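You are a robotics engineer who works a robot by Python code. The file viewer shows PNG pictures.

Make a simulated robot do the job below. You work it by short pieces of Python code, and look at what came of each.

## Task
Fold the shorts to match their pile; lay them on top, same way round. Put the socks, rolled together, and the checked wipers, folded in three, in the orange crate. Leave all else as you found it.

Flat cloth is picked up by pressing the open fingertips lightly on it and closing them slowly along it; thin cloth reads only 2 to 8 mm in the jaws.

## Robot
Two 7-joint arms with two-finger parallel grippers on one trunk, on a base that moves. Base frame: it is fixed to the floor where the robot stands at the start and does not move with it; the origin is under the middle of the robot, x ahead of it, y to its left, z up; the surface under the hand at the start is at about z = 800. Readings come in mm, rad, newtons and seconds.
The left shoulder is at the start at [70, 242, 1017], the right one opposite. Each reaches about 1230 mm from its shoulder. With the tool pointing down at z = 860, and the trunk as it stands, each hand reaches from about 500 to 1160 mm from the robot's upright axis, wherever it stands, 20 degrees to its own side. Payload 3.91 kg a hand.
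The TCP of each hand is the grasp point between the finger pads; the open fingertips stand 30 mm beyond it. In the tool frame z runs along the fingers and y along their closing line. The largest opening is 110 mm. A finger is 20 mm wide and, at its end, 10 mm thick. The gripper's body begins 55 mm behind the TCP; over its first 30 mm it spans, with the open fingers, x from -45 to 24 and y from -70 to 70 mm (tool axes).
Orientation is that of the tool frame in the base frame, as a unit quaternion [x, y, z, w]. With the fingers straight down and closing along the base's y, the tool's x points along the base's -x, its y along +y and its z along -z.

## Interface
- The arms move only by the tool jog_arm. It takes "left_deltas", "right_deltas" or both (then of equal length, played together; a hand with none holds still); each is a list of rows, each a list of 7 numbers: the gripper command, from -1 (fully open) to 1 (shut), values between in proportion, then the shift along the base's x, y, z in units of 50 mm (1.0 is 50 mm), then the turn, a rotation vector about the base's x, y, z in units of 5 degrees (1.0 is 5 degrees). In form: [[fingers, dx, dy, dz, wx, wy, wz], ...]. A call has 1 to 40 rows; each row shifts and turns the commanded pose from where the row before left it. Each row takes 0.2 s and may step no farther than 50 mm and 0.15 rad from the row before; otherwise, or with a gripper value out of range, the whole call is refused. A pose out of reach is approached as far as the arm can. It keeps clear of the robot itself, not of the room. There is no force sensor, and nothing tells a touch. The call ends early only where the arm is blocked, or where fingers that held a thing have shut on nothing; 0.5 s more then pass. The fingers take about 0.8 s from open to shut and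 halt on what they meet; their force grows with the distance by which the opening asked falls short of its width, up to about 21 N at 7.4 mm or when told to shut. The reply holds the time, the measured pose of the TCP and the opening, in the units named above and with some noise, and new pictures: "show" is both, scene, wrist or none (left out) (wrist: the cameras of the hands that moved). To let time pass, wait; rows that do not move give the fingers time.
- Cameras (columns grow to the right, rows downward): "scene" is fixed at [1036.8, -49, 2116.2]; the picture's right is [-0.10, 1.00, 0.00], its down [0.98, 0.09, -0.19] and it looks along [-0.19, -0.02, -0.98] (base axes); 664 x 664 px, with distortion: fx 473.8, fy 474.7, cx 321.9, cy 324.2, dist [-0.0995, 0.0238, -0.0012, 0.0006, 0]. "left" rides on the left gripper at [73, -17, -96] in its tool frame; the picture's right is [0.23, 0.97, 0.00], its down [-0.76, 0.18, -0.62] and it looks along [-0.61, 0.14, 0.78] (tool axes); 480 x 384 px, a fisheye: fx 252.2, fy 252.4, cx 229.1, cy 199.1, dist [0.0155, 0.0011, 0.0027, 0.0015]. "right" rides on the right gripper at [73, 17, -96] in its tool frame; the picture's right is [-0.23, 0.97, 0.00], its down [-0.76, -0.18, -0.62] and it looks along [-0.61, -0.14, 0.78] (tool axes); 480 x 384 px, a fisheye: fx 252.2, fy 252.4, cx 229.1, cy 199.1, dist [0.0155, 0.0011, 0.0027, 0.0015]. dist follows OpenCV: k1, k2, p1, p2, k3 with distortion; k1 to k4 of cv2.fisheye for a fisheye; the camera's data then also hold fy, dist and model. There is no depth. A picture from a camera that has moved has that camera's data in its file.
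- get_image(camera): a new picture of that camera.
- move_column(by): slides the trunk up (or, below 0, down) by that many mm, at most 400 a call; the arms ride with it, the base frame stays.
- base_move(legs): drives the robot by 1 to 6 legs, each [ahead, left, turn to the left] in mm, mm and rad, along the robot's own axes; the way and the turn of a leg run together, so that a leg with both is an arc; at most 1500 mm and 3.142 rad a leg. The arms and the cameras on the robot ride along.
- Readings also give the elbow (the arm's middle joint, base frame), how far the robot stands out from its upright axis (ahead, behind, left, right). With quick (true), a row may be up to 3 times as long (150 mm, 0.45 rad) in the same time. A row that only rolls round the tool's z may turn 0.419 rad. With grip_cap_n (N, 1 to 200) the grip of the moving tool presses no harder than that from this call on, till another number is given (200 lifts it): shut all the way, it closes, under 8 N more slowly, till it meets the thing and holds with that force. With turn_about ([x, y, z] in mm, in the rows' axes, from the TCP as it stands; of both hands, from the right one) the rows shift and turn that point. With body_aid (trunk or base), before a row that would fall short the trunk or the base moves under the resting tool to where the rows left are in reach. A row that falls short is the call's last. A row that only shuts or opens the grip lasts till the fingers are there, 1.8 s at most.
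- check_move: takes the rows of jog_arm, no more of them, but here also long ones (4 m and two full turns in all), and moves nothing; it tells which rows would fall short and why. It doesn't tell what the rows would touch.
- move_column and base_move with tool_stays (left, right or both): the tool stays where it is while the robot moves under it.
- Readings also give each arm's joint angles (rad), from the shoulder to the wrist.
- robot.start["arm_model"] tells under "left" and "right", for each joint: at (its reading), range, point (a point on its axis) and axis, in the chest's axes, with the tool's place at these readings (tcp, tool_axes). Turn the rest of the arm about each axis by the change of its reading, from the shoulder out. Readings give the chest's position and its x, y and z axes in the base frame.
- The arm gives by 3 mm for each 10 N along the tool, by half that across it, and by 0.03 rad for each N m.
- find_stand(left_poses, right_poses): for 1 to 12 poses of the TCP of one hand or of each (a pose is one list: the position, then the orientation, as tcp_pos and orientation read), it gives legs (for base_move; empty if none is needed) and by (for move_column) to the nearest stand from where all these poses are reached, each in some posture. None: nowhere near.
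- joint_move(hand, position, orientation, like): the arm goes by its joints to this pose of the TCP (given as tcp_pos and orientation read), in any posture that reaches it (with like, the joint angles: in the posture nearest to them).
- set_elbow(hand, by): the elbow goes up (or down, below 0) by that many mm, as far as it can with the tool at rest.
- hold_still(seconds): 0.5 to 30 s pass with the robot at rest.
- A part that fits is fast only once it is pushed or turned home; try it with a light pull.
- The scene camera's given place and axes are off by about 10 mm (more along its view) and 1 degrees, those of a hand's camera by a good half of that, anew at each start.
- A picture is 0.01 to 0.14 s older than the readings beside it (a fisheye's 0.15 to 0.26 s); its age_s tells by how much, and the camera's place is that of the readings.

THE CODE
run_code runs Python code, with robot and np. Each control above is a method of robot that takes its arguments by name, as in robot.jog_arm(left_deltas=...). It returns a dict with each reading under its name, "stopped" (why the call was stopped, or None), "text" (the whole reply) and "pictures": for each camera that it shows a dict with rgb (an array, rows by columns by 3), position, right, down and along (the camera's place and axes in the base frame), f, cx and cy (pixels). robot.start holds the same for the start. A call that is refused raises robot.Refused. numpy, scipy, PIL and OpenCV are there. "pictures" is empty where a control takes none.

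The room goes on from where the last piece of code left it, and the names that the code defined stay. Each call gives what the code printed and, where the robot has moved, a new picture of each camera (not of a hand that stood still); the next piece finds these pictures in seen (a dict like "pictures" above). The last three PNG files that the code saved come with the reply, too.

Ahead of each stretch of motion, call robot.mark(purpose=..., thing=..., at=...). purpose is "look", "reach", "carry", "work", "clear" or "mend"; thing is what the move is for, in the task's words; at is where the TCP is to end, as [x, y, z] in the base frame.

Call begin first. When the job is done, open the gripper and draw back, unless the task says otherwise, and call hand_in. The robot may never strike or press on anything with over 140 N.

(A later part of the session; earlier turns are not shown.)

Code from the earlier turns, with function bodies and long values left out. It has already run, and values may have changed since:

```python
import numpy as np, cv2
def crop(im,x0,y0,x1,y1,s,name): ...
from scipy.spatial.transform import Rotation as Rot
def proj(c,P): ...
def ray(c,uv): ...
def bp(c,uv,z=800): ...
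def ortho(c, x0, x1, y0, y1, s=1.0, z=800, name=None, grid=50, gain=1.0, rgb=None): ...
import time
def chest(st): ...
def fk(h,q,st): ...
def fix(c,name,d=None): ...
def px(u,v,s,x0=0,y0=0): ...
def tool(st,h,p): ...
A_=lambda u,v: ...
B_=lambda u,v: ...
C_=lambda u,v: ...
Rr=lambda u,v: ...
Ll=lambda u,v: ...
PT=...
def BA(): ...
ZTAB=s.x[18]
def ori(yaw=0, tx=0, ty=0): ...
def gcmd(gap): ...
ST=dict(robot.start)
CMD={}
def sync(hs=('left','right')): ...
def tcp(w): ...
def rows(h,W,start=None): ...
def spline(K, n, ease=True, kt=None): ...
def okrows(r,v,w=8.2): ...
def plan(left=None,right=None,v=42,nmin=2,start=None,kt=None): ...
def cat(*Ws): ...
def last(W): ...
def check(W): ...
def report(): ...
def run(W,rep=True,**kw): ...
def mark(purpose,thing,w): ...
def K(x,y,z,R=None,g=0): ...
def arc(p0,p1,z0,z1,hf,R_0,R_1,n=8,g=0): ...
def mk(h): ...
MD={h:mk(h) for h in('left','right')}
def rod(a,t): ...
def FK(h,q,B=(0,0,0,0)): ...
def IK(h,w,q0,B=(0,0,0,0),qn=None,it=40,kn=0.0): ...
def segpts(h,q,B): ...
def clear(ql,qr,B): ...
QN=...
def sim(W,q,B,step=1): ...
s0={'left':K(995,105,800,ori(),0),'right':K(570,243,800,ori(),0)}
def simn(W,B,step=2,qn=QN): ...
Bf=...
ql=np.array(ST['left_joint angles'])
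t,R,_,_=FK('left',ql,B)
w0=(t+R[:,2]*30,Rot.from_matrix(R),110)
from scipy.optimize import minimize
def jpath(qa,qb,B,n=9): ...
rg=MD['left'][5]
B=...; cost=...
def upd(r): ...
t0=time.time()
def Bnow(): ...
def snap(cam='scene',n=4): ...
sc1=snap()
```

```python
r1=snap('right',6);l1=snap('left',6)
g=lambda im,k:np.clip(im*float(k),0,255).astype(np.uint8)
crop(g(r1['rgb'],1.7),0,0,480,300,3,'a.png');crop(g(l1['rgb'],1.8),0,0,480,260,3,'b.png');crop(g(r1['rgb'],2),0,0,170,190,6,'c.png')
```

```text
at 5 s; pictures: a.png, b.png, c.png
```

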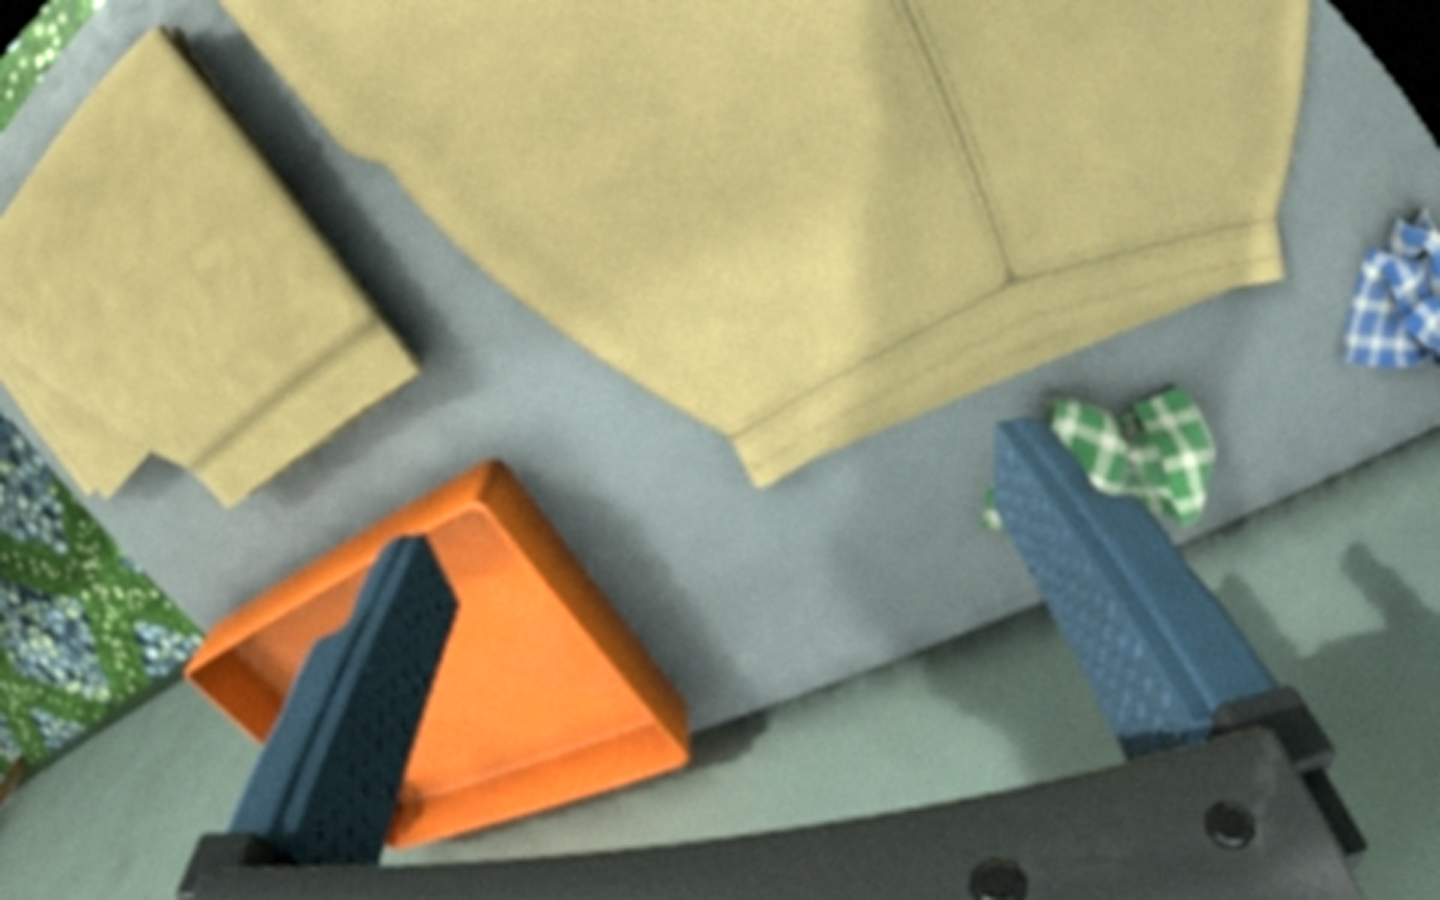

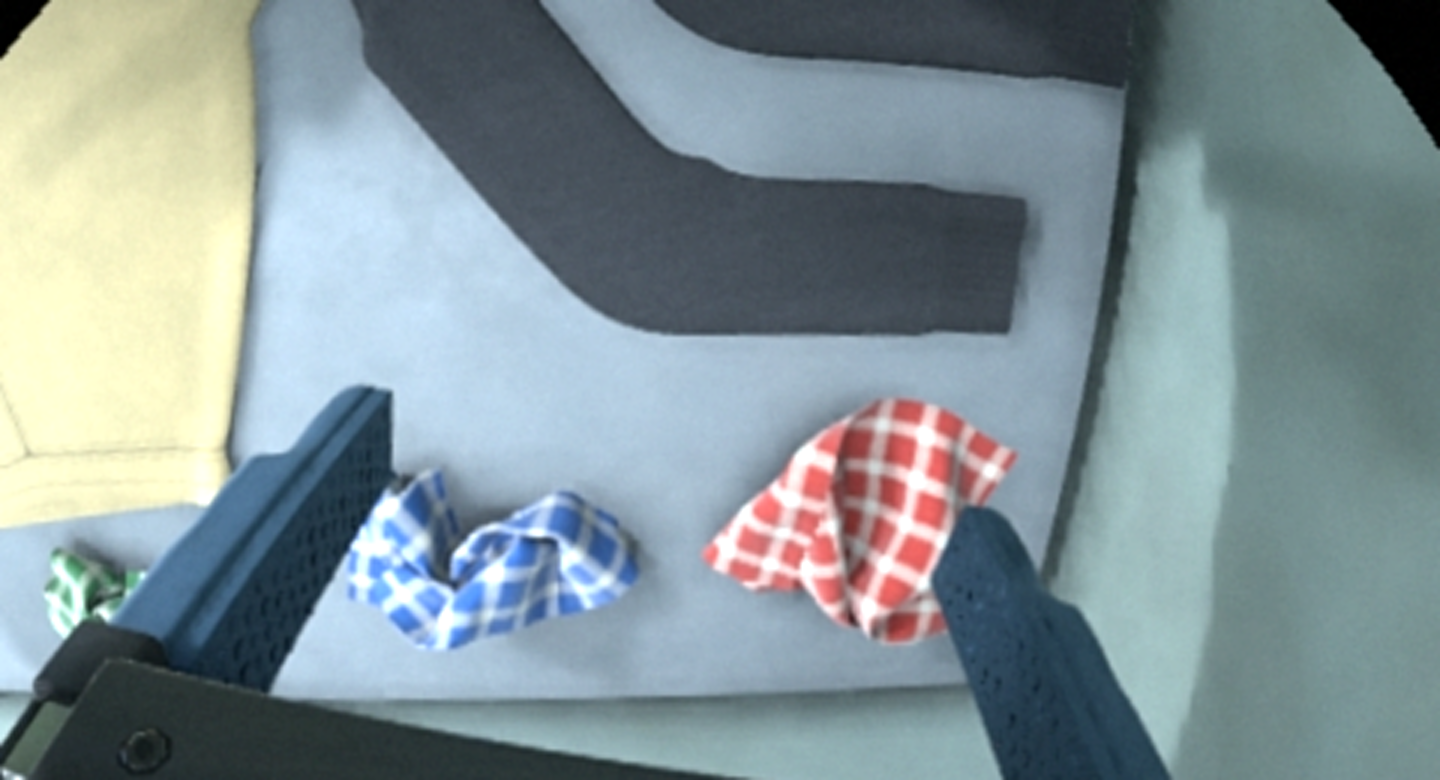

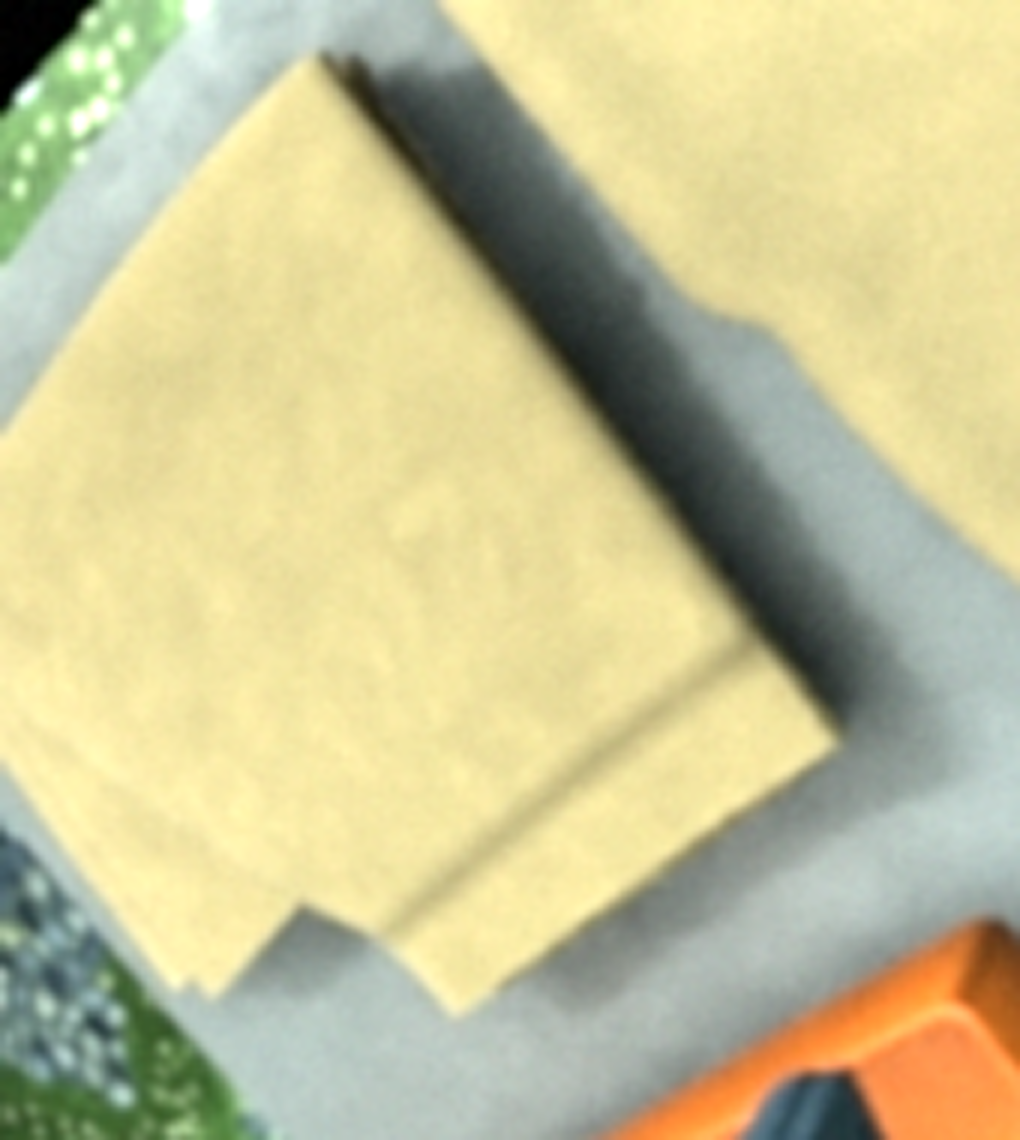

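```python
R2=lambda u,v:('right',r1['raw'],px(u,v,3));L2=lambda u,v:('left',l1['raw'],px(u,v,3))
PT[0][1].append(R2(1012,279));PT[2][1].append(R2(1283,278));PT[2][1].append(L2(213,503));PT[10][1].append(R2(419,372));PT[9][1].append(R2(498,461));PT[6][1].append(L2(1124,88))
PT+=[(None,[B_(160,772),R2(763,489)]),(None,[A_(341,499),R2(229,508)]),(None,[A_(234,394),R2(106,498)]),(None,[A_(38,963),R2(393,848)]),(None,[A_(505,1036),R2(690,762)]),(None,[A_(118,573),R2(186,673)]),
(3,[C_(720,582),L2(1027,200)]),(3,[C_(713,693),L2(1010,331)]),(None,[C_(450,881),L2(703,555)]),(None,[C_(736,809),L2(1018,456)]),(None,[C_(77,872),('right',r1['raw'],px(1346,363,3))]),(3,[B_(100,352),R2(383,165)])]
s=BA();ZTAB=s.x[18];print(s.fun[18:])
B=Bnow();B=(B[0],B[1]-4.7,B[2],B[3]);ql=np.array(ST['left_joint angles'])
q1,e=IK('left',K(990,105,900,ori(-2)),QN['left'],B,QN['left'],60,.2)
for k,x0 in ((1,np.array([.9,.4,.2,1.5,-.3,-1.9,-.1])),(2,sol2_150[0])):
    s=minimize(cost,x0,method='SLSQP',bounds=[(a+.08,b-.08) for a,b in rg]*k,options=dict(maxiter=150,eps=1e-3));print(k,s.fun);cost(s.x,True);globals()['sol%d'%k]=s.x
```

```text
{'scene': array([-5.58,  7.06, -5.36, -0.23, -0.07,  0.47]), 'left': array([ 0.49, -0.08,  4.82, -0.12, -0.07,  0.68]), 'right': array([-3.08, -5.36,  4.8 , -0.03,  0.38, -0.1 ])} 796.2626290874053 17.300838489784788 2.336410306694615
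[[ 948.94  -61.23  800.32]
 [ 734.01  234.48  799.66]
 [1016.65  125.97  814.88]
 [ 556.01  393.92  798.04]
 [ 581.97  433.27  797.91]
 [ 730.33  695.94  799.42]
 [ 808.89  695.85  797.59]
 [ 726.33  293.09  798.29]
 [ 898.68 -396.07  851.71]
 [ 902.18 -399.91  797.18]
 [ 822.49 -391.59  820.3 ]
 [1003.81 -260.57  807.71]
 [ 813.56 -585.21  817.44]
 [ 742.79 -678.23  816.74]
 [1154.97 -735.72  849.52]
 [1167.02 -406.24  854.8 ]
 [ 886.06 -721.6   854.34]
 [ 878.5   637.41  799.13]
 [ 957.14  633.14  798.84]
 [1100.41  444.8   801.29]
 [1037.5   648.07  803.12]
 [1113.16  186.47  803.97]
 [ 708.92 -341.11  799.35]]
[-0.37 -0.31 -1.51 -0.33  0.38 -0.4  -0.43  0.49  1.61  0.5  -0.06  0.26
  0.21 -0.19 -0.75 -0.55  0.41  0.04  1.54 -0.53  0.36 -0.27 -0.1   0.74
 -0.6   0.03 -0.44 -0.12  0.78  0.08 -0.25 -0.05  0.2   0.36 -0.13 -0.41
  0.1  -0.83 -0.75  0.4   0.15  0.02  0.14  2.34  0.39 -0.11  0.2   0.73
 -0.32 -0.44 -0.68  0.52  0.11 -0.49 -0.06  0.58 -0.88  0.31  0.64 -0.11
 -0.34  0.4  -0.1  -1.19 -0.23  0.73  0.09  0.02 -0.14  0.31  0.18 -0.26
  0.01  0.02 -0.02 -0.01  0.46 -0.32  0.04  0.67 -0.35 -0.09 -0.22 -0.11
 -0.15 -0.33 -0.24  0.71  0.27  0.44  0.07 -0.6   0.27  0.08  0.2  -0.35
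 -0.08 -0.03 -0.22  0.37  0.14 -0.1  -0.12  0.36 -0.03 -0.23 -0.1   0.46
 -0.13  0.07  0.18 -0.37 -0.06 -0.07  0.04 -0.2  -0.05  0.24 -0.21  0.34
 -0.39 -0.42  0.49 -0.05 -0.03  0.08  0.05  0.11  0.01 -0.15 -0.04  0.27
 -0.2  -0.4   0.48  0.04 -0.11  0.18 -0.05 -0.25]
1 2350.1810184869255
  len 760 dev 205 sink 0 elbow zmin 1201 [1082.45   41.15 1479.25  710.58  -69.08 1200.53  963.59   12.76 1624.66
    0.63    0.15   -0.77] [ 1.55 -0.32  0.45  1.35 -0.96 -1.93 -0.42]
  len 949 dev 150 sink 0 elbow zmin 1162 [ 990.    105.    930.    716.17  521.94 1162.09  990.02  105.02 1119.94
   -0.      0.     -1.  ] [ 1.52  0.93 -1.61  1.7   1.52 -1.49  1.03]
2 1376.9694949053558
  len 369 dev 134 sink 0 elbow zmin 973 [1076.27  435.78 1122.12  746.39  122.82  972.85 1019.07  389.36 1297.18
    0.3     0.24   -0.92] [ 1.13  0.03  0.73  1.58 -0.87 -1.93 -0.6 ]
  len 387 dev 125 sink 0 elbow zmin 930 [1081.88  287.96 1026.44  659.06  504.63  941.59  991.27  211.77 1174.97
    0.48    0.4    -0.78] [ 0.82  0.81 -0.46  1.73  0.36 -1.93  0.33]
  len 272 dev 61 sink 0 elbow zmin 942 [ 990.    105.    930.    716.17  521.94 1162.09  990.02  105.02 1119.94
   -0.      0.     -1.  ] [ 1.52  0.93 -1.61  1.7   1.52 -1.49  1.03]
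at 5 s; pictures: none, as the robot has not moved
```

```python
robot.mark(purpose='reach',thing='shorts',at=[990,105,930])
for q in list(sol2.reshape(-1,7))+[q1]:
    t,R,_,_=FK('left',q,B)
    r=robot.joint_move(hand='left',position=[float(v) for v in t],orientation=[float(v) for v in Rot.from_matrix(R).as_quat()],like=[float(v) for v in q])
    upd(r)
    if r['stopped'] or np.abs(np.array(r['left_joint angles'])-q).max()>.3: print('differs',q);break
```

```text
None [109.4, 23.4, -0.3] [122.0, 21.0, 1182.9] [-631.0, 309.0] 8.6
left tip [1085.3  443.6 1094.6] err [0. 0. 0.] rot err 0.0 gap 110.1 elbow [735.0, -2.0, 1165.0] q [ 1.52 -0.22  1.26  1.58 -1.37 -1.49 -0.81]
right tip [ 834.7 -212.3 1108.5] err [0. 0. 0.] rot err 0.0 gap 110.1 elbow [502.0, -587.0, 1265.0] q [ 1.73  0.5  -1.49  1.73 -1.42  1.7  -1.9 ]
differs [ 1.13  0.03  0.73  1.58 -0.87 -1.93 -0.6 ]
at 9 s; pictures: scene, left
```

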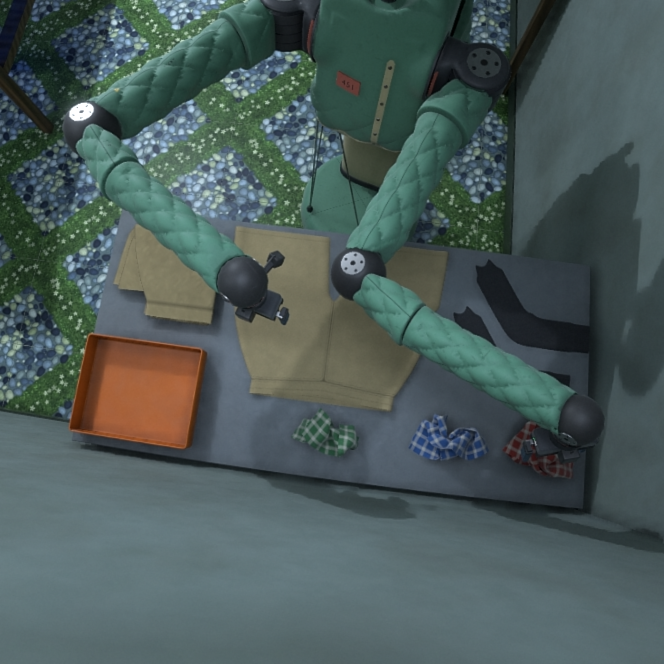

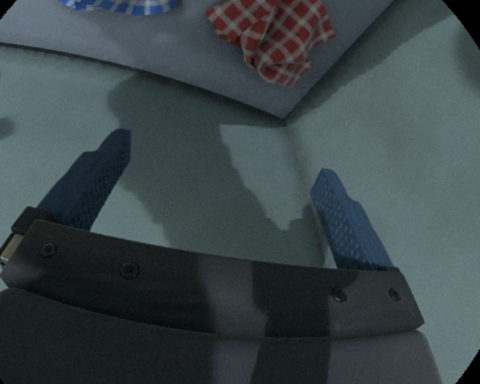

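```python
ql=np.array(ST['left_joint angles'])
bd=[(a+.2,b-.2) for a,b in rg];bd[5]=(-1.6,1.6)
for k,x0 in ((1,np.array([.9,.7,-.2,1.6,.2,-1.5,.2])),(2,np.array([1.0,.2,.5,1.6,-.5,-1.5,-.3,.9,.8,-.5,1.7,.5,-1.5,.4]))):
    s=minimize(cost,x0,method='SLSQP',bounds=bd*k,options=dict(maxiter=200,eps=1e-3));print(k,s.fun);cost(s.x,True);globals()['sol%d'%k]=s.x
```

```text
1 1327.5987179100343
  len 395 dev 149 sink 0 elbow zmin 930 [1108.5   475.78 1163.92  625.96  544.03  937.01  981.92  542.22 1288.98
    0.67   -0.35   -0.66] [ 0.71  0.84  0.21  1.56  0.98 -1.6   0.3 ]
  len 576 dev 147 sink 0 elbow zmin 937 [ 990.    105.    930.    716.17  521.94 1162.09  990.02  105.02 1119.94
   -0.      0.     -1.  ] [ 1.52  0.93 -1.61  1.7   1.52 -1.49  1.03]
2 1079.00405821949
  len 135 dev 48 sink 0 elbow zmin 948 [1130.02  412.96 1184.48  735.99  129.    947.66 1011.05  336.1  1311.04
    0.63    0.4    -0.67] [ 1.07  0.04  0.59  1.63 -0.7  -1.6  -0.48]
  len 360 dev 120 sink 0 elbow zmin 930 [1096.1   294.46 1101.45  638.51  557.78  976.83  950.56  245.94 1213.43
    0.77    0.26   -0.59] [ 0.82  0.93 -0.46  1.84  0.38 -1.6   0.25]
  len 309 dev 55 sink 0 elbow zmin 977 [ 990.    105.    930.    716.17  521.94 1162.09  990.02  105.02 1119.94
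   -0.      0.     -1.  ] [ 1.52  0.93 -1.61  1.7   1.52 -1.49  1.03]
at 9 s; pictures: none, as the robot has not moved
```

```python
robot.mark(purpose='reach',thing='shorts',at=[990,105,930])
for q in list(sol1.reshape(-1,7))+[q1]:
    t,R,_,_=FK('left',q,B)
    try: r=robot.joint_move(hand='left',position=[float(v) for v in t],orientation=[float(v) for v in Rot.from_matrix(R).as_quat()],like=[float(v) for v in q])
    except robot.Refused as e: print('refused',e);break
    upd(r)
    if r['stopped'] or np.abs(np.array(r['left_joint angles'])-q).max()>.3: print('differs',q);break
```

```text
refused it found no way there; nothing moved
at 9 s; pictures: scene
```

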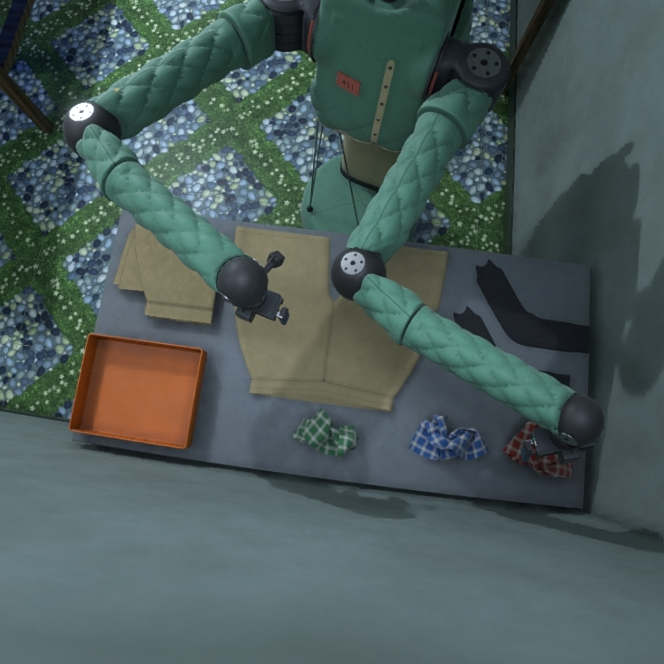

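```python
robot.mark(purpose='reach',thing='shorts',at=[990,105,930])
def jm(h,q):
    t,R,_,_=FK(h,q,B)
    try: r=robot.joint_move(hand=h,position=[float(v) for v in t],orientation=[float(v) for v in Rot.from_matrix(R).as_quat()],like=[float(v) for v in q])
    except robot.Refused as e: print('refused',e);return False
    upd(r)
    if r['stopped'] or np.abs(np.array(r[h+'_joint angles'])-q).max()>.3: print('differs',q);return False
    return True
for q in list(sol2.reshape(-1,7))+[q1]:
    if not jm('left',q): break
```

```text
None [109.4, 23.5, -0.3] [121.9, 20.5, 1186.5] [-631.0, 309.0] 10.0
left tip [1149.   424.7 1164.5] err [0. 0. 0.] rot err 0.0 gap 110.1 elbow [705.0, -54.0, 1219.0] q [ 1.62 -0.33  1.38  1.63 -1.24 -1.01 -0.89]
right tip [ 834.7 -212.8 1108.1] err [0. 0. 0.] rot err 0.0 gap 110.1 elbow [502.0, -587.0, 1266.0] q [ 1.73  0.5  -1.49  1.73 -1.42  1.7  -1.9 ]
differs [ 1.07  0.04  0.59  1.63 -0.7  -1.6  -0.48]
at 10 s; pictures: scene, left
```

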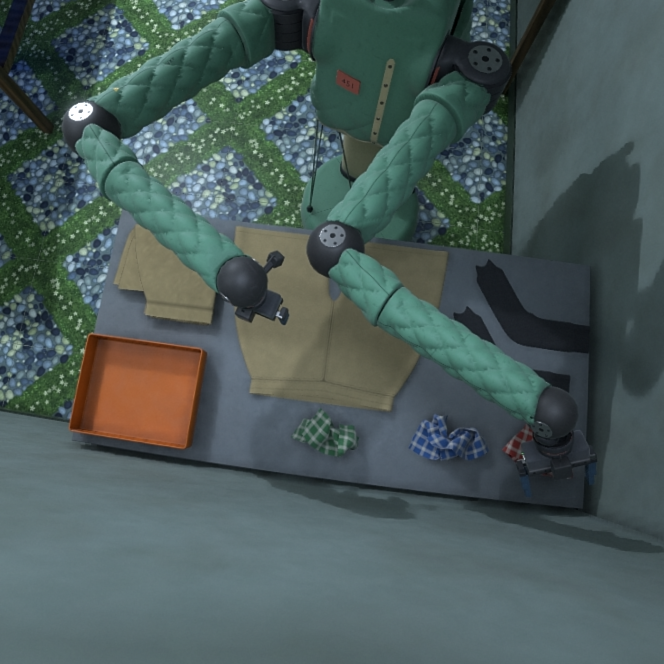

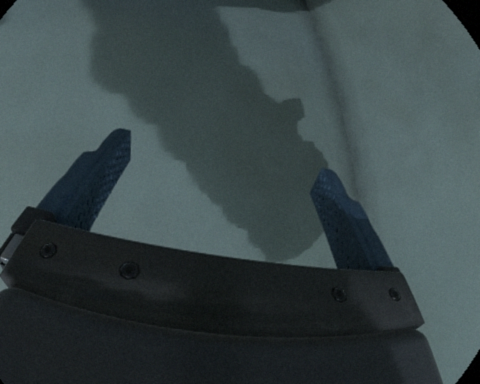

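```python
def swivel(h,q,w,B,sgn,n=40,step=.08):
    out=[]
    for i in range(n):
        t,R,pts,ax=FK(h,q,B);J=np.vstack([np.cross(ax,t-pts).T/300,ax.T]);v=np.linalg.svd(J)[2][-1];v*=sgn/v[2]
        q,e=IK(h,w,q+v*step,B);out.append((q,e,FK(h,q,B)[2][3]))
    return out
ql=np.array(ST['left_joint angles'])
for q,e,el in swivel('left',ql,CMD['left'],B,-1)[::2]: print(q,round(e,1),el.round())
```

```text
[ 1.56 -0.32  1.3   1.63 -1.2  -1.07 -0.86] 0.0 [ 722.  -52. 1183.]
[ 1.44 -0.27  1.14  1.63 -1.11 -1.19 -0.8 ] 0.0 [ 729.  -33. 1125.]
[ 1.32 -0.21  0.99  1.63 -1.01 -1.31 -0.73] 0.0 [ 734.   -3. 1069.]
[ 1.22 -0.13  0.83  1.63 -0.9  -1.43 -0.65] 0.0 [ 737.   39. 1016.]
[ 1.12 -0.02  0.67  1.63 -0.77 -1.54 -0.54] 0.0 [737.  95. 968.]
[ 1.03  0.11  0.51  1.63 -0.62 -1.65 -0.41] 0.0 [734. 164. 932.]
[ 0.96  0.26  0.36  1.63 -0.44 -1.74 -0.26] 0.0 [726. 244. 910.]
[ 0.91  0.42  0.2   1.63 -0.25 -1.8  -0.08] 0.0 [715. 329. 908.]
[ 0.89  0.59  0.04  1.63 -0.04 -1.83  0.1 ] 0.0 [701. 410. 926.]
[ 0.89  0.74 -0.13  1.63  0.15 -1.82  0.28] 0.0 [685. 478. 959.]
[ 0.93  0.87 -0.29  1.63  0.3  -1.79  0.42] 0.0 [672. 530. 999.]
[ 1.    0.97 -0.46  1.63  0.43 -1.75  0.53] 0.0 [ 660.  566. 1038.]
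[ 1.09  1.05 -0.62  1.63  0.53 -1.7   0.62] 0.0 [ 650.  590. 1074.]
[ 1.18  1.1  -0.78  1.63  0.6  -1.66  0.68] 0.0 [ 643.  606. 1106.]
[ 1.29  1.14 -0.94  1.63  0.66 -1.62  0.74] 0.0 [ 637.  617. 1134.]
[ 1.41  1.17 -1.1   1.63  0.72 -1.59  0.78] 0.0 [ 631.  625. 1160.]
[ 1.53  1.19 -1.26  1.63  0.76 -1.55  0.82] 0.0 [ 627.  630. 1183.]
[ 1.65  1.2  -1.42  1.63  0.8  -1.52  0.86] 0.0 [ 622.  633. 1206.]
[ 1.77  1.21 -1.58  1.63  0.84 -1.48  0.89] 0.0 [ 618.  635. 1228.]
[ 1.89  1.2  -1.74  1.63  0.88 -1.44  0.92] 0.0 [ 615.  635. 1249.]
at 10 s; pictures: none, as the robot has not moved
```

```python
robot.mark(purpose='reach',thing='shorts',at=[990,105,930])
r=robot.set_elbow(hand='left',by=-320);print(r['text'][:200]);upd(r)
```

```text
clock: 12.9
left_tcp_pos: [1130.2, 413.4, 1183.9]
left_orientation: [-0.088, 0.909, 0.187, 0.363]
left_finger_gap: 110.1
left_joint angles: [0.958, 0.258, 0.356, 1.628, -0.445, -1.745, -0.255]
left_el
None [109.4, 23.4, -0.3] [121.9, 22.3, 1184.9] [-631.0, 309.0] 12.9
left tip [1149.   425.5 1163.9] err [0. 0. 0.] rot err 0.0 gap 110.1 elbow [717.0, 248.0, 915.0] q [ 0.96  0.26  0.36  1.63 -0.44 -1.74 -0.26]
right tip [ 834.9 -212.3 1108.4] err [0. 0. 0.] rot err 0.0 gap 110.1 elbow [501.0, -588.0, 1265.0] q [ 1.73  0.5  -1.49  1.73 -1.42  1.7  -1.9 ]
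at 13 s; pictures: scene
```

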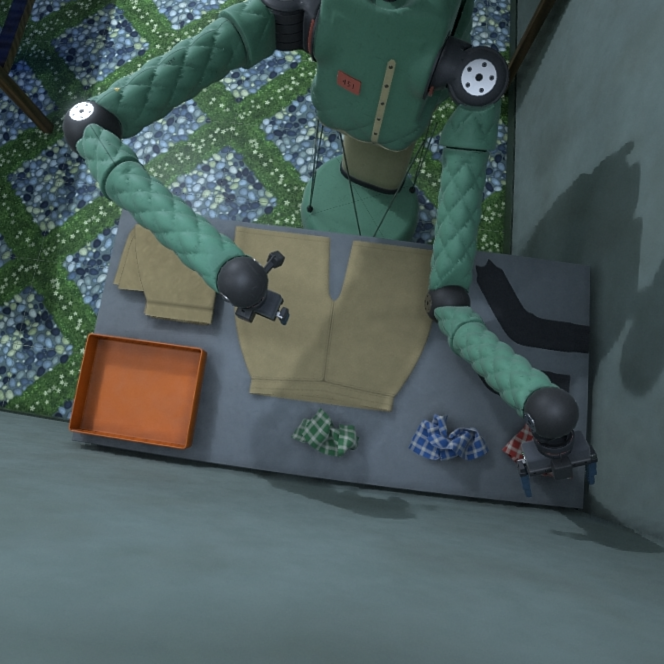

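```python
ql=np.array(ST['left_joint angles']);Rc=CMD['left'][1]
for Rg in (Rc,Rot.from_euler('z',-20,degrees=True)*Rc,Rot.from_euler('z',-40,degrees=True)*Rc,ori(0,0,-55),ori(0,0,-70)):
    W=plan(left=[K(1130,110,1165,Rg,110)]);q=ql.copy()
    for w in W['left']: q,e=IK('left',w,q,B)
    p=FK('left',q,B)[2];n=np.cross([0,0,1],p[5]-p[1]);n/=np.linalg.norm(n)
    print(q,e,p[3].round(),p[5].round(),'side',(p[3]-p[1])@n,check(W))
```

```text
[ 0.98 -0.04  0.07  1.62 -0.7  -1.84  0.  ] 0.03641073761423286 [700.  76. 909.] [ 992.   21. 1312.] side -27.79538008631078 every row is in reach
[ 0.95 -0.02  0.13  1.71 -0.43 -1.8  -0.25] 0.04007024176530649 [695.  92. 894.] [ 970.   74. 1312.] side -41.86498595924783 every row is in reach
[ 0.94  0.01  0.2   1.75 -0.14 -1.81 -0.5 ] 0.042129809658263184 [698. 108. 890.] [ 967.  131. 1312.] side -59.84702054722023 every row is in reach
[ 0.91 -0.1   0.25  1.79 -0.32 -1.66 -0.12] 0.041564908302689225 [672.  59. 878.] [ 950.  110. 1291.] side -97.77712075455311 every row is in reach
[ 0.8  -0.09  0.23  1.87 -0.27 -1.38 -0.1 ] 0.056839578953486125 [637.  70. 831.] [ 923.  110. 1240.] side -90.32787963101117 every row is in reach
at 13 s; pictures: scene
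```

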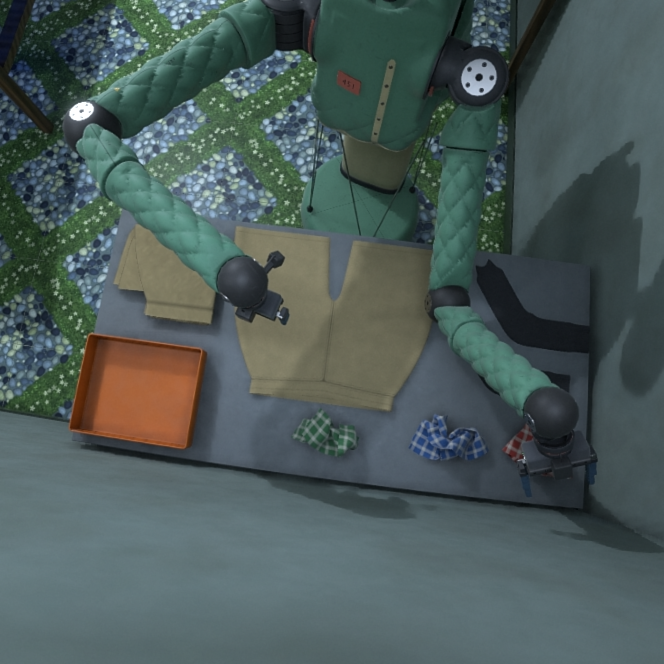

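```python
for tgt in [K(990,105,900,ori(-2)),K(1000,105,960,ori(-2)),K(1030,130,1000,ori(-2)),K(1050,200,1050,ori(-2,0,-20))]:
    qq,e=IK('left',tgt,QN['left'],B,QN['left'],60,.2)
    for sg,n in((1,4),(1,0),(-1,4),(-1,8)):
        q2=swivel('left',qq,tgt,B,sg,n)[-1][0] if n else qq
        T,dev,sink=jpath(ql,q2,B,21);print(tgt[0],q2,'dev %.0f sink %.0f elbz %.0f xmax %.0f'%(dev,sink,T[:,5].min(),T[:,0].max()))
```

```text
[990. 105. 900.] [ 1.29  0.92 -1.29  1.7   1.4  -1.64  1.01] dev 255 sink 0 elbz 910 xmax 1153
[990. 105. 900.] [ 1.52  0.93 -1.61  1.7   1.52 -1.49  1.03] dev 325 sink 0 elbz 910 xmax 1153
[990. 105. 900.] [ 1.75  0.91 -1.93  1.7   1.65 -1.34  1.03] dev 395 sink 0 elbz 910 xmax 1153
[990. 105. 900.] [ 1.96  0.83 -2.24  1.7   1.8  -1.17  1.  ] dev 463 sink 0 elbz 910 xmax 1152
[1000.  105.  960.] [ 1.35  0.91 -1.26  1.68  1.44 -1.71  1.  ] dev 245 sink 0 elbz 910 xmax 1151
[1000.  105.  960.] [ 1.58  0.93 -1.58  1.68  1.57 -1.56  1.01] dev 311 sink 0 elbz 910 xmax 1151
[1000.  105.  960.] [ 1.81  0.9  -1.9   1.68  1.7  -1.41  1.  ] dev 376 sink 0 elbz 910 xmax 1151
[1000.  105.  960.] [ 2.02  0.83 -2.21  1.68  1.84 -1.25  0.97] dev 437 sink 0 elbz 910 xmax 1152
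[1030.  130. 1000.] [ 1.4   0.91 -1.24  1.6   1.46 -1.76  0.93] dev 233 sink 0 elbz 910 xmax 1154
[1030.  130. 1000.] [ 1.62  0.93 -1.56  1.6   1.59 -1.61  0.94] dev 296 sink 0 elbz 910 xmax 1154
[1030.  130. 1000.] [ 1.84  0.91 -1.88  1.6   1.73 -1.47  0.92] dev 356 sink 0 elbz 910 xmax 1154
[1030.  130. 1000.] [ 2.05  0.84 -2.2   1.6   1.88 -1.31  0.88] dev 412 sink 0 elbz 910 xmax 1153
[1050.  200. 1050.] [ 1.42  1.07 -1.22  1.76  1.25 -1.59  0.91] dev 248 sink 0 elbz 910 xmax 1143
[1050.  200. 1050.] [ 1.66  1.09 -1.54  1.76  1.34 -1.47  0.94] dev 314 sink 0 elbz 910 xmax 1143
[1050.  200. 1050.] [ 1.91  1.08 -1.86  1.76  1.43 -1.34  0.96] dev 376 sink 0 elbz 910 xmax 1144
[1050.  200. 1050.] [ 2.14  1.02 -2.18  1.76  1.53 -1.21  0.98] dev 434 sink 0 elbz 910 xmax 1145
at 13 s; pictures: none, as the robot has not moved
```

```python
for j3 in(-.8,-1.0,-1.2):
    def c2(x,pr=False):
        T,dev,sink=jpath(ql,x,B,13);d=np.linalg.norm(T[-1,:3]-[990,105,950])
        if pr: print(x,'dev %.0f sink %.0f elbz %.0f xmax %.0f'%(dev,sink,T[:,5].min(),T[:,0].max()),T[-1].round(2))
        return .3*d+100*(1+T[-1,11])+5*max(0,dev-125)+5*max(0,sink-10)+5*max(0,905-T[:,5].min())+5*max(0,T[:,0].max()-1140)+5*max(0,T[:,4].max()-600)+30*np.linalg.norm(x-q1)
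    b2=list(bd);b2[2]=(j3-.01,j3)
    s=minimize(c2,np.array([1,.9,j3,1.7,.9,-1.55,.6]),method='SLSQP',bounds=b2,options=dict(maxiter=200,eps=1e-3));c2(s.x,True);globals()['qv%d'%round(-j3*10)]=s.x
```

```text
[ 0.75  1.04 -0.8   1.89  0.66 -1.6   1.08] dev 125 sink 0 elbz 909 xmax 1135 [1001.47  250.01  870.31  602.64  597.73  981.19  911.99  207.5  1032.37
    0.47    0.22   -0.85]
[ 0.72  1.04 -1.    1.84  0.04 -1.6   1.04] dev 125 sink 0 elbz 907 xmax 1135 [1025.47  304.53  822.1   593.68  599.47  969.76  891.41  201.67  908.83
    0.71    0.54   -0.46]
[ 0.71  1.04 -1.2   1.82 -0.69 -1.6   1.02] dev 125 sink 0 elbz 906 xmax 1129 [1010.85  285.36  841.84  588.14  599.94  962.16  845.12  199.04  807.77
    0.87    0.45    0.18]
at 13 s; pictures: none, as the robot has not moved
```

```python
def fromwrist(p,R,g=110): return (np.array(p,float)+R.apply([0,0,220]),R,g)
def simq(h,W,q):
    out=[]
    for w in W: q,e=IK(h,w,q,B,it=80);p=FK(h,q,B)[2];out.append(np.r_[q,e,p[3]])
    return np.array(out)
np.set_printoptions(linewidth=200)
for tx in(-20,-35,-50):
    W1=plan(left=[fromwrist([1020,290,1300],ori(0,tx,-40),100),fromwrist([1010,220,1250],ori(0,tx*.8,-10),80),K(990,105,900,ori(-2),50)])
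    W2=plan(left=[K(990,105,800,ori(-2),50)]+arc((995,95),(980,-240),800,815,.9,ori(),ori(0,25)),start=last(W1))
    print(tx,len(W1['left']),check(W1));print(check(cat(W1,W2)));print(simq('left',W1['left'],ql)[::3])
```

```text
-20 18 left hand would fall short: row 12, 13, 14, 15, 16, 17, 18 (row 12: the arm would meet the robot's body; short by 31.0 mm and 0.105 rad; another posture of the arm reaches the last pose; with body_aid the robot looks for a place from which the rows are in reach)
left hand would fall short: row 12, 13, 14, 15, 16, 17, 18, 25, 26, 27, 28, 29, 30, 31, 32, 33, 34, 35, 36 (row 12: the arm would meet the robot's body; short by 31.0 mm and 0.105 rad; another posture of the arm reaches the last pose; with body_aid the robot looks for a place from which the rows are in reach)
[[   0.96    0.25    0.36    1.63   -0.43   -1.75   -0.25    0.05  727.07  238.41  910.96]
 [   1.02    0.11    0.43    1.64   -0.3    -1.83   -0.24    0.    731.75  164.52  927.44]
 [   1.06   -0.01    0.56    1.62   -0.11   -1.9    -0.23    0.    726.62   99.77  943.42]
 [   1.25   -0.3     0.91    1.63   -0.67   -2.01   -0.55    0.28  701.59  -45.1  1036.33]
 [   1.24   -0.4     1.02    1.7    -1.01   -2.01   -0.68   42.77  671.65  -86.88 1033.78]
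 [   0.99   -0.4     0.8     1.71   -1.     -2.01   -0.61   56.23  621.37  -76.25  923.35]]
-35 20 left hand would fall short: row 13, 14, 15, 16, 17, 18, 19, 20 (row 13: the arm would meet the robot's body; short by 42.0 mm and 0.122 rad; another posture of the arm reaches the last pose; with body_aid the robot looks for a place from which the rows are in reach)
left hand would fall short: row 13, 14, 15, 16, 17, 18, 19, 20, 27, 28, 29, 30, 31, 32, 33, 34, 35, 36 (row 13: the arm would meet the robot's body; short by 42.0 mm and 0.122 rad; another posture of the arm reaches the last pose; with body_aid the robot looks for a place from which the rows are in reach)
[[   0.96    0.25    0.36    1.63   -0.43   -1.75   -0.25    0.05  727.    238.42  910.84]
 [   1.02    0.11    0.43    1.65   -0.3    -1.84   -0.23    0.    732.66  163.01  929.51]
 [   1.08   -0.03    0.56    1.65   -0.12   -1.9    -0.19    0.    729.09   90.37  953.72]
 [   1.14   -0.11    0.67    1.6     0.     -1.99   -0.15    0.    726.75   49.49  978.81]
 [   1.44   -0.4     1.21    1.67   -0.85   -2.01   -0.64   46.42  691.86  -90.07 1123.79]
 [   1.22   -0.4     1.03    1.72   -0.99   -2.01   -0.66   88.46  668.45  -85.68 1022.95]
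 [   0.95   -0.4     0.76    1.71   -0.99   -2.01   -0.58   55.31  609.88  -73.67  905.31]]
-50 23 every row is in reach
every row is in reach
[[  0.96   0.25   0.36   1.63  -0.43  -1.75  -0.26   0.05 727.74 238.69 912.11]
 [  1.05   0.12   0.43   1.65  -0.31  -1.86  -0.22   0.   740.13 164.94 943.32]
 [  1.12  -0.03   0.57   1.65  -0.14  -1.92  -0.17   0.   737.96  88.95 973.63]
 [  1.18  -0.15   0.73   1.64   0.06  -1.95  -0.13   0.   727.26  29.63 999.47]
 [  1.05  -0.02   0.51   1.61   0.42  -2.01   0.22   7.32 723.41  97.3  938.64]
 [  0.83   0.35   0.06   1.67   1.    -2.01   0.72   0.28 694.33 291.67 867.15]
 [  0.81   0.56  -0.28   1.72   1.05  -2.01   0.82   0.26 681.81 391.92 885.77]
 [  0.85   0.69  -0.59   1.7    1.05  -2.01   0.87   0.29 682.12 445.87 922.32]]
at 13 s; pictures: scene
```

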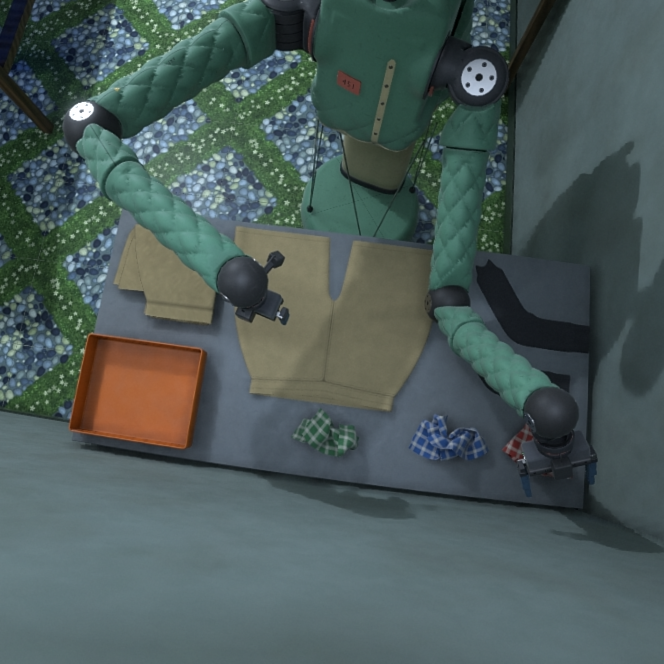

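```python
for tx,y1 in((-45,320),(-50,300),(-55,300)):
    W1=plan(left=[fromwrist([1020,y1,1330],ori(0,tx,-32),100),fromwrist([1010,230,1330],ori(0,tx*.8,-8),80),fromwrist([1000,150,1290],ori(-2,-10,0),60)])
    W2=plan(left=[K(990,105,800,ori(-2),50)]+arc((995,95),(980,-240),800,815,.9,ori(),ori(0,25)),start=last(W1))
    print(tx,len(W1['left']),check(W1));print(check(cat(W1,W2)));print(simq('left',W1['left'],ql)[::3])
```

```text
-45 19 every row is in reach
left hand would fall short: row 12, 24, 25, 26, 27, 28, 29, 30, 31, 32, 33, 34, 35, 36, 37, 38, 39, 40 (row 12: the arm would meet the robot's body; short by 9.0 mm and 0.052 rad; another posture of the arm reaches the last pose; with body_aid the robot looks for a place from which the rows are in reach)
[[   0.97    0.25    0.36    1.63   -0.43   -1.75   -0.26    0.05  728.25  239.65  913.02]
 [   1.07    0.14    0.45    1.62   -0.3    -1.9    -0.25    0.    746.93  177.29  954.13]
 [   1.18   -0.01    0.63    1.61   -0.19   -2.01   -0.24    2.41  750.76   95.45 1000.45]
 [   1.53   -0.31    1.21    1.6    -0.53   -2.01   -0.56    0.43  723.64  -48.55 1171.67]
 [   1.74   -0.4     1.5     1.64   -1.04   -2.01   -0.69   50.41  690.17  -87.38 1268.12]
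 [   1.59   -0.4     1.34    1.7    -1.28   -2.01   -0.75  120.7   695.94  -90.04 1199.45]
 [   1.39   -0.4     1.1     1.7    -1.31   -2.01   -0.76  121.06  688.38  -90.57 1104.82]]
-50 19 left hand would fall short: row 12, 13, 14, 15, 16, 17 (row 12: the arm would meet the robot's body; short by 25.0 mm and 0.105 rad; another posture of the arm reaches the last pose; with body_aid the robot looks for a place from which the rows are in reach)
left hand would fall short: row 24, 25, 26, 27, 28, 29, 30, 31, 32, 33, 34, 35, 36, 37, 38, 39, 40 (row 24: the arm would meet the robot's body; short by 20.0 mm and 0.017 rad; another posture of the arm reaches the last pose; with body_aid the robot looks for a place from which the rows are in reach)
[[   0.97    0.25    0.36    1.63   -0.43   -1.76   -0.26    0.07  728.59  238.46  913.57]
 [   1.09    0.12    0.44    1.63   -0.31   -1.91   -0.23    0.    748.06  162.61  960.5 ]
 [   1.2    -0.06    0.63    1.62   -0.19   -2.01   -0.2     2.69  747.07   70.37 1011.1 ]
 [   1.56   -0.35    1.26    1.61   -0.5    -2.01   -0.52    0.9   712.28  -66.89 1187.02]
 [   1.83   -0.4     1.63    1.65   -1.09   -1.98   -0.7    58.02  681.86  -84.78 1310.04]
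 [   2.26   -0.4     2.28    1.68   -1.83   -1.39   -0.74    0.28  596.4   -67.07 1487.31]
 [   2.27   -0.4     2.36    1.67   -2.06   -1.22   -0.66    0.28  595.29  -68.71 1486.92]]
-55 20 left hand would fall short: row 18 (row 18: the arm would meet the robot's body; short by 23.0 mm and 0.122 rad; another posture of the arm reaches the last pose; with body_aid the robot looks for a place from which the rows are in reach)
left hand would fall short: row 8, 9, 10, 11, 12, 13, 14, 15, 16, 17, 18, 19, 20, 21, 22, 23, 24, 25, 26, 27, 28, 29, 30, 31, 32, 33, 34, 35, 36, 37, 38, 39, 40 (row 8: the arm would meet the robot's body; short by 13.0 mm and 0.052 rad; another posture of the arm reaches the last pose; with body_aid the robot looks for a place from which the rows are in reach)
[[   0.97    0.25    0.36    1.63   -0.43   -1.76   -0.26    0.07  728.86  238.52  914.03]
 [   1.1     0.12    0.44    1.62   -0.31   -1.91   -0.23    0.    750.6   163.17  965.94]
 [   1.22   -0.06    0.64    1.61   -0.19   -2.01   -0.2     2.81  750.04   69.58 1020.44]
 [   1.57   -0.35    1.25    1.61   -0.48   -2.01   -0.49    1.07  712.93  -65.84 1191.41]
 [   1.88   -0.4     1.68    1.63   -1.01   -1.97   -0.68   39.59  676.44  -83.27 1330.4 ]
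 [   2.24   -0.4     2.23    1.67   -1.7    -1.5    -0.76    0.29  601.88  -67.65 1480.5 ]
 [   2.27   -0.4     2.36    1.68   -2.04   -1.23   -0.67    0.3   593.9   -68.21 1488.94]]
at 13 s; pictures: scene
```

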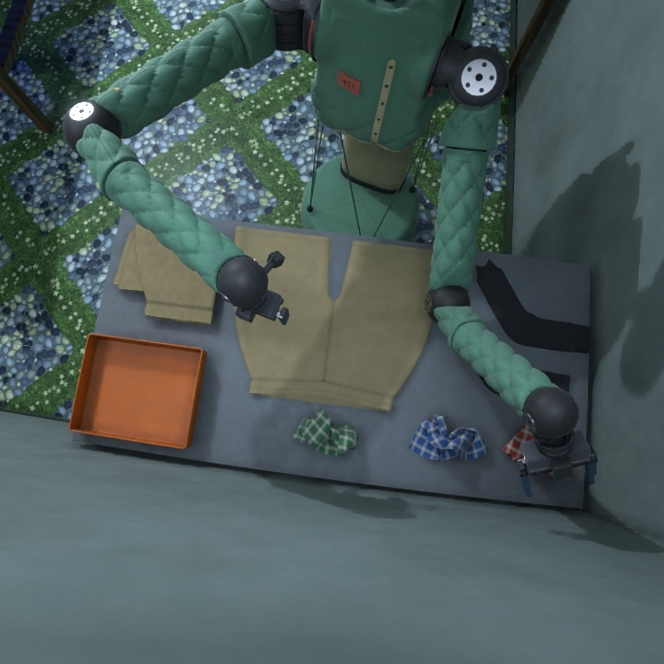

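```python
def side(q):
    p=FK('left',q,B)[2];n=np.cross([0,0,1],p[5]-p[1]);n/=np.linalg.norm(n);return (p[3]-p[1])@n
print(side(ql),FK('left',ql,B)[2][5])
for wy in(336,200,120):
  for rx,rz in((0,0),(25,0),(40,0),(55,0),(0,45),(25,45),(25,-45)):
    Rg=Rot.from_euler('x',rx,degrees=True)*Rc*Rot.from_euler('z',rz,degrees=True)
    W=plan(left=[fromwrist([1000,wy,1315],Rg)]);o=simq('left',W['left'],ql);print(wy,rx,rz,'side %.0f'%side(o[-1,:7]),o[-1],o[:,-1].min().round())
```

```text
-51.18576706926617 [1010.24  335.67 1312.05]
336 0 0 side -52 [  0.95   0.26   0.36   1.65  -0.44  -1.76  -0.27   0.03 724.6  244.55 907.01] 907.0
336 25 0 side 31 [  0.9    0.42   0.21   1.65  -0.53  -1.62  -0.41   0.05 713.4  326.7  904.65] 905.0
336 40 0 side 78 [  0.89   0.51   0.12   1.65  -0.58  -1.52  -0.49   0.05 705.54 373.2  911.87] 909.0
336 55 0 side 123 [  0.88   0.6    0.04   1.65  -0.63  -1.42  -0.56   0.05 697.11 416.79 924.7 ] 910.0
336 0 45 side 42 [  0.9    0.44   0.19   1.65  -0.23  -1.83  -0.86   0.02 711.71 337.16 905.69] 904.0
336 25 45 side 123 [  0.88   0.6    0.03   1.65  -0.34  -1.71  -1.01   0.02 696.91 417.71 925.02] 910.0
336 25 -45 side -64 [  0.96   0.23   0.38   1.65  -0.7   -1.5    0.21   0.05 725.97 232.56 908.99] 906.0
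200 0 0 side -41 [  0.96   0.13   0.23   1.67  -0.56  -1.81  -0.16   0.04 718.05 170.87 902.33] 902.0
200 25 0 side 44 [  0.93   0.3    0.07   1.67  -0.65  -1.71  -0.33   0.04 721.52 255.74 902.67] 902.0
200 40 0 side 91 [  0.93   0.39  -0.02   1.67  -0.71  -1.63  -0.43   0.04 721.94 303.15 911.65] 906.0
200 55 0 side 135 [  0.94   0.48  -0.12   1.67  -0.76  -1.54  -0.52   0.04 721.27 346.74 925.88] 909.0
200 0 45 side 50 [  0.93   0.31   0.06   1.67  -0.34  -1.89  -0.76   0.04 721.63 261.53 903.42] 901.0
200 25 45 side 132 [  0.94   0.48  -0.11   1.67  -0.46  -1.81  -0.95   0.04 721.35 343.68 924.67] 909.0
200 25 -45 side -47 [  0.96   0.12   0.24   1.67  -0.83  -1.58   0.31   0.06 717.64 164.44 903.11] 901.0
120 0 0 side -35 [  0.97   0.05   0.16   1.65  -0.62  -1.82  -0.09   0.04 712.28 128.08 905.37] 903.0
120 25 0 side 50 [  0.96   0.22  -0.01   1.65  -0.73  -1.75  -0.28   0.04 724.49 211.84 907.15] 903.0
120 40 0 side 97 [  0.96   0.32  -0.11   1.65  -0.78  -1.69  -0.39   0.04 729.78 258.51 916.93] 906.0
120 55 0 side 139 [  0.98   0.41  -0.2    1.65  -0.83  -1.61  -0.5    0.04 733.55 300.97 931.72] 908.0
120 0 45 side 53 [  0.96   0.23  -0.02   1.65  -0.41  -1.92  -0.7    0.04 724.85 214.81 907.57] 901.0
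120 25 45 side 134 [  0.98   0.39  -0.19   1.65  -0.53  -1.86  -0.91   0.04 733.12 295.51 929.47] 908.0
120 25 -45 side -38 [  0.97   0.05   0.16   1.65  -0.9   -1.62   0.38   0.09 711.78 125.18 905.65] 901.0
at 13 s; pictures: none, as the robot has not moved
```

```python
Rg=Rot.from_euler('x',30,degrees=True)*Rc*Rot.from_euler('z',10,degrees=True)
W=plan(left=[fromwrist([1000,150,1315],Rg,80)]);print(check(W))
robot.mark(purpose='reach',thing='shorts',at=[990,105,930])
run(W);sd=side(np.array(ST['left_joint angles']));print('side',sd)
if sd>25: upd(robot.set_elbow(hand='left',by=340))
```

```text
every row is in reach
left tip [1137.4  300.  1232.9] err [-0.4 -0.3  0.5] rot err 0.2 gap 81.0 elbow [718.0, 264.0, 917.0] q [ 0.95  0.32 -0.05  1.67 -0.69 -1.75 -0.48]
right tip [ 834.9 -211.6 1108.5] err [0.  0.7 0.1] rot err 0.0 gap 110.1 elbow [502.0, -587.0, 1265.0] q [ 1.73  0.5  -1.49  1.73 -1.42  1.7  -1.9 ]
side 81.11690279272666
None [109.4, 23.4, -0.3] [121.8, 23.7, 1184.8] [-631.0, 309.0] 19.3
left tip [1138.3  300.3 1232.9] err [0. 0. 0.] rot err 0.0 gap 81.0 elbow [687.0, 546.0, 1253.0] q [ 1.78  0.97 -1.6   1.66  0.49 -1.85  0.52]
right tip [ 835.3 -211.3 1108.4] err [0. 0. 0.] rot err 0.0 gap 110.1 elbow [501.0, -588.0, 1265.0] q [ 1.73  0.5  -1.49  1.72 -1.42  1.7  -1.9 ]
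at 19 s; pictures: scene, left
```

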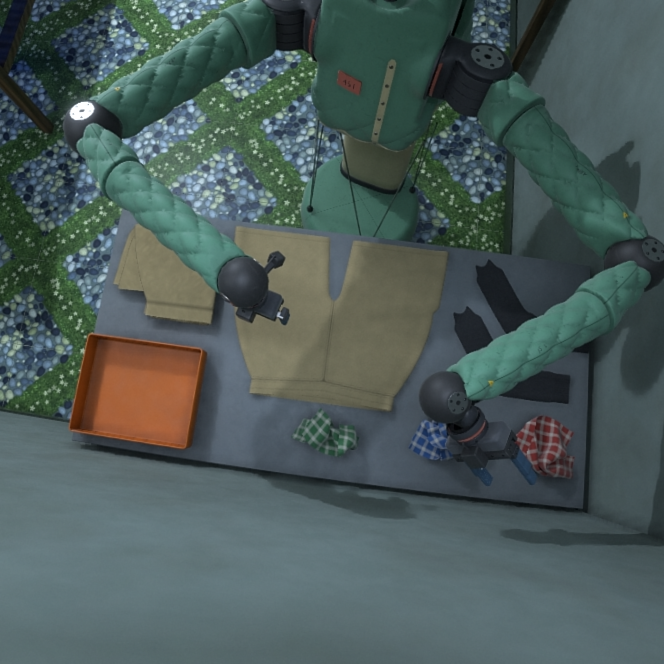

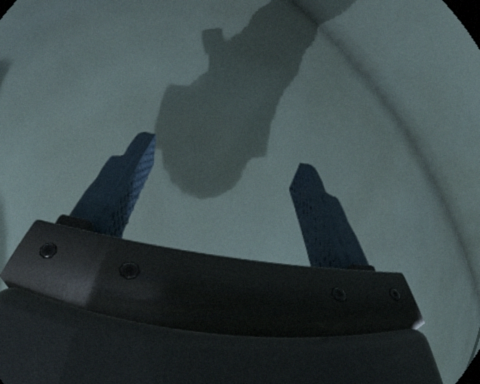

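```python
def full(W):
    q={h:np.array(ST[h+'_joint angles']) for h in CMD};n=len(next(iter(W.values())));zs=[];cl=[];ym=[];er=[];mg=[]
    Bn=Bnow();Bn=(Bn[0],Bn[1]-4.7,Bn[2],Bn[3])
    for i in range(n):
        for h in W:
            q[h],e=IK(h,W[h][i],q[h],Bn);er.append(e);zs.append(FK(h,q[h],Bn)[2][3][2]);mg.append(np.minimum(q[h]-MD[h][5][:,0],MD[h][5][:,1]-q[h]).min())
        c,y=clear(q['left'],q['right'],Bn);cl.append(c);ym.append(y)
    print('rows %d err %.0f clear %.0f ymax %.0f elbow zmin %.0f margin %.2f'%(n,max(er),min(cl),max(ym),min(zs),min(mg)),'|',check(W));return q
W=plan(left=[K(1010,130,930,ori(-2,3,-5),55),K(990,104,840,ori(-2),50)],right=[K(600,180,930,ori(-2),60),K(570,241,840,ori(-2),50)])
q=full(W);print(q)
W2=cat(plan(left=[K(990,104,797,ori(-2),50)],right=[K(570,241,797,ori(-2),50)],start=last(W)),plan(left=arc((990,80),(980,-240),800,815,.9,ori(),ori(0,25)),right=arc((570,216),(550,-335),800,815,.9,ori(),ori(0,30)),start={'left':K(990,80,800),'right':K(570,216,800)}))
print(full(cat(W,W2)))
```

```text
rows 19 err 0 clear 58 ymax 604 elbow zmin 1068 margin 0.08 | every row is in reach
{'left': array([ 1.23,  0.91, -1.31,  1.67,  1.35, -1.57,  1.  ]), 'right': array([ 1.5 , -0.2 , -1.76,  1.9 , -1.71,  1.43, -1.29])}
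rows 44 err 0 clear 58 ymax 604 elbow zmin 1051 margin 0.08 | every row is in reach
{'left': array([ 1.36,  0.16, -1.53,  1.08,  1.23, -1.88,  1.21]), 'right': array([ 1.14,  1.2 , -1.47,  2.25, -1.48,  1.08, -2.5 ])}
at 19 s; pictures: scene
```

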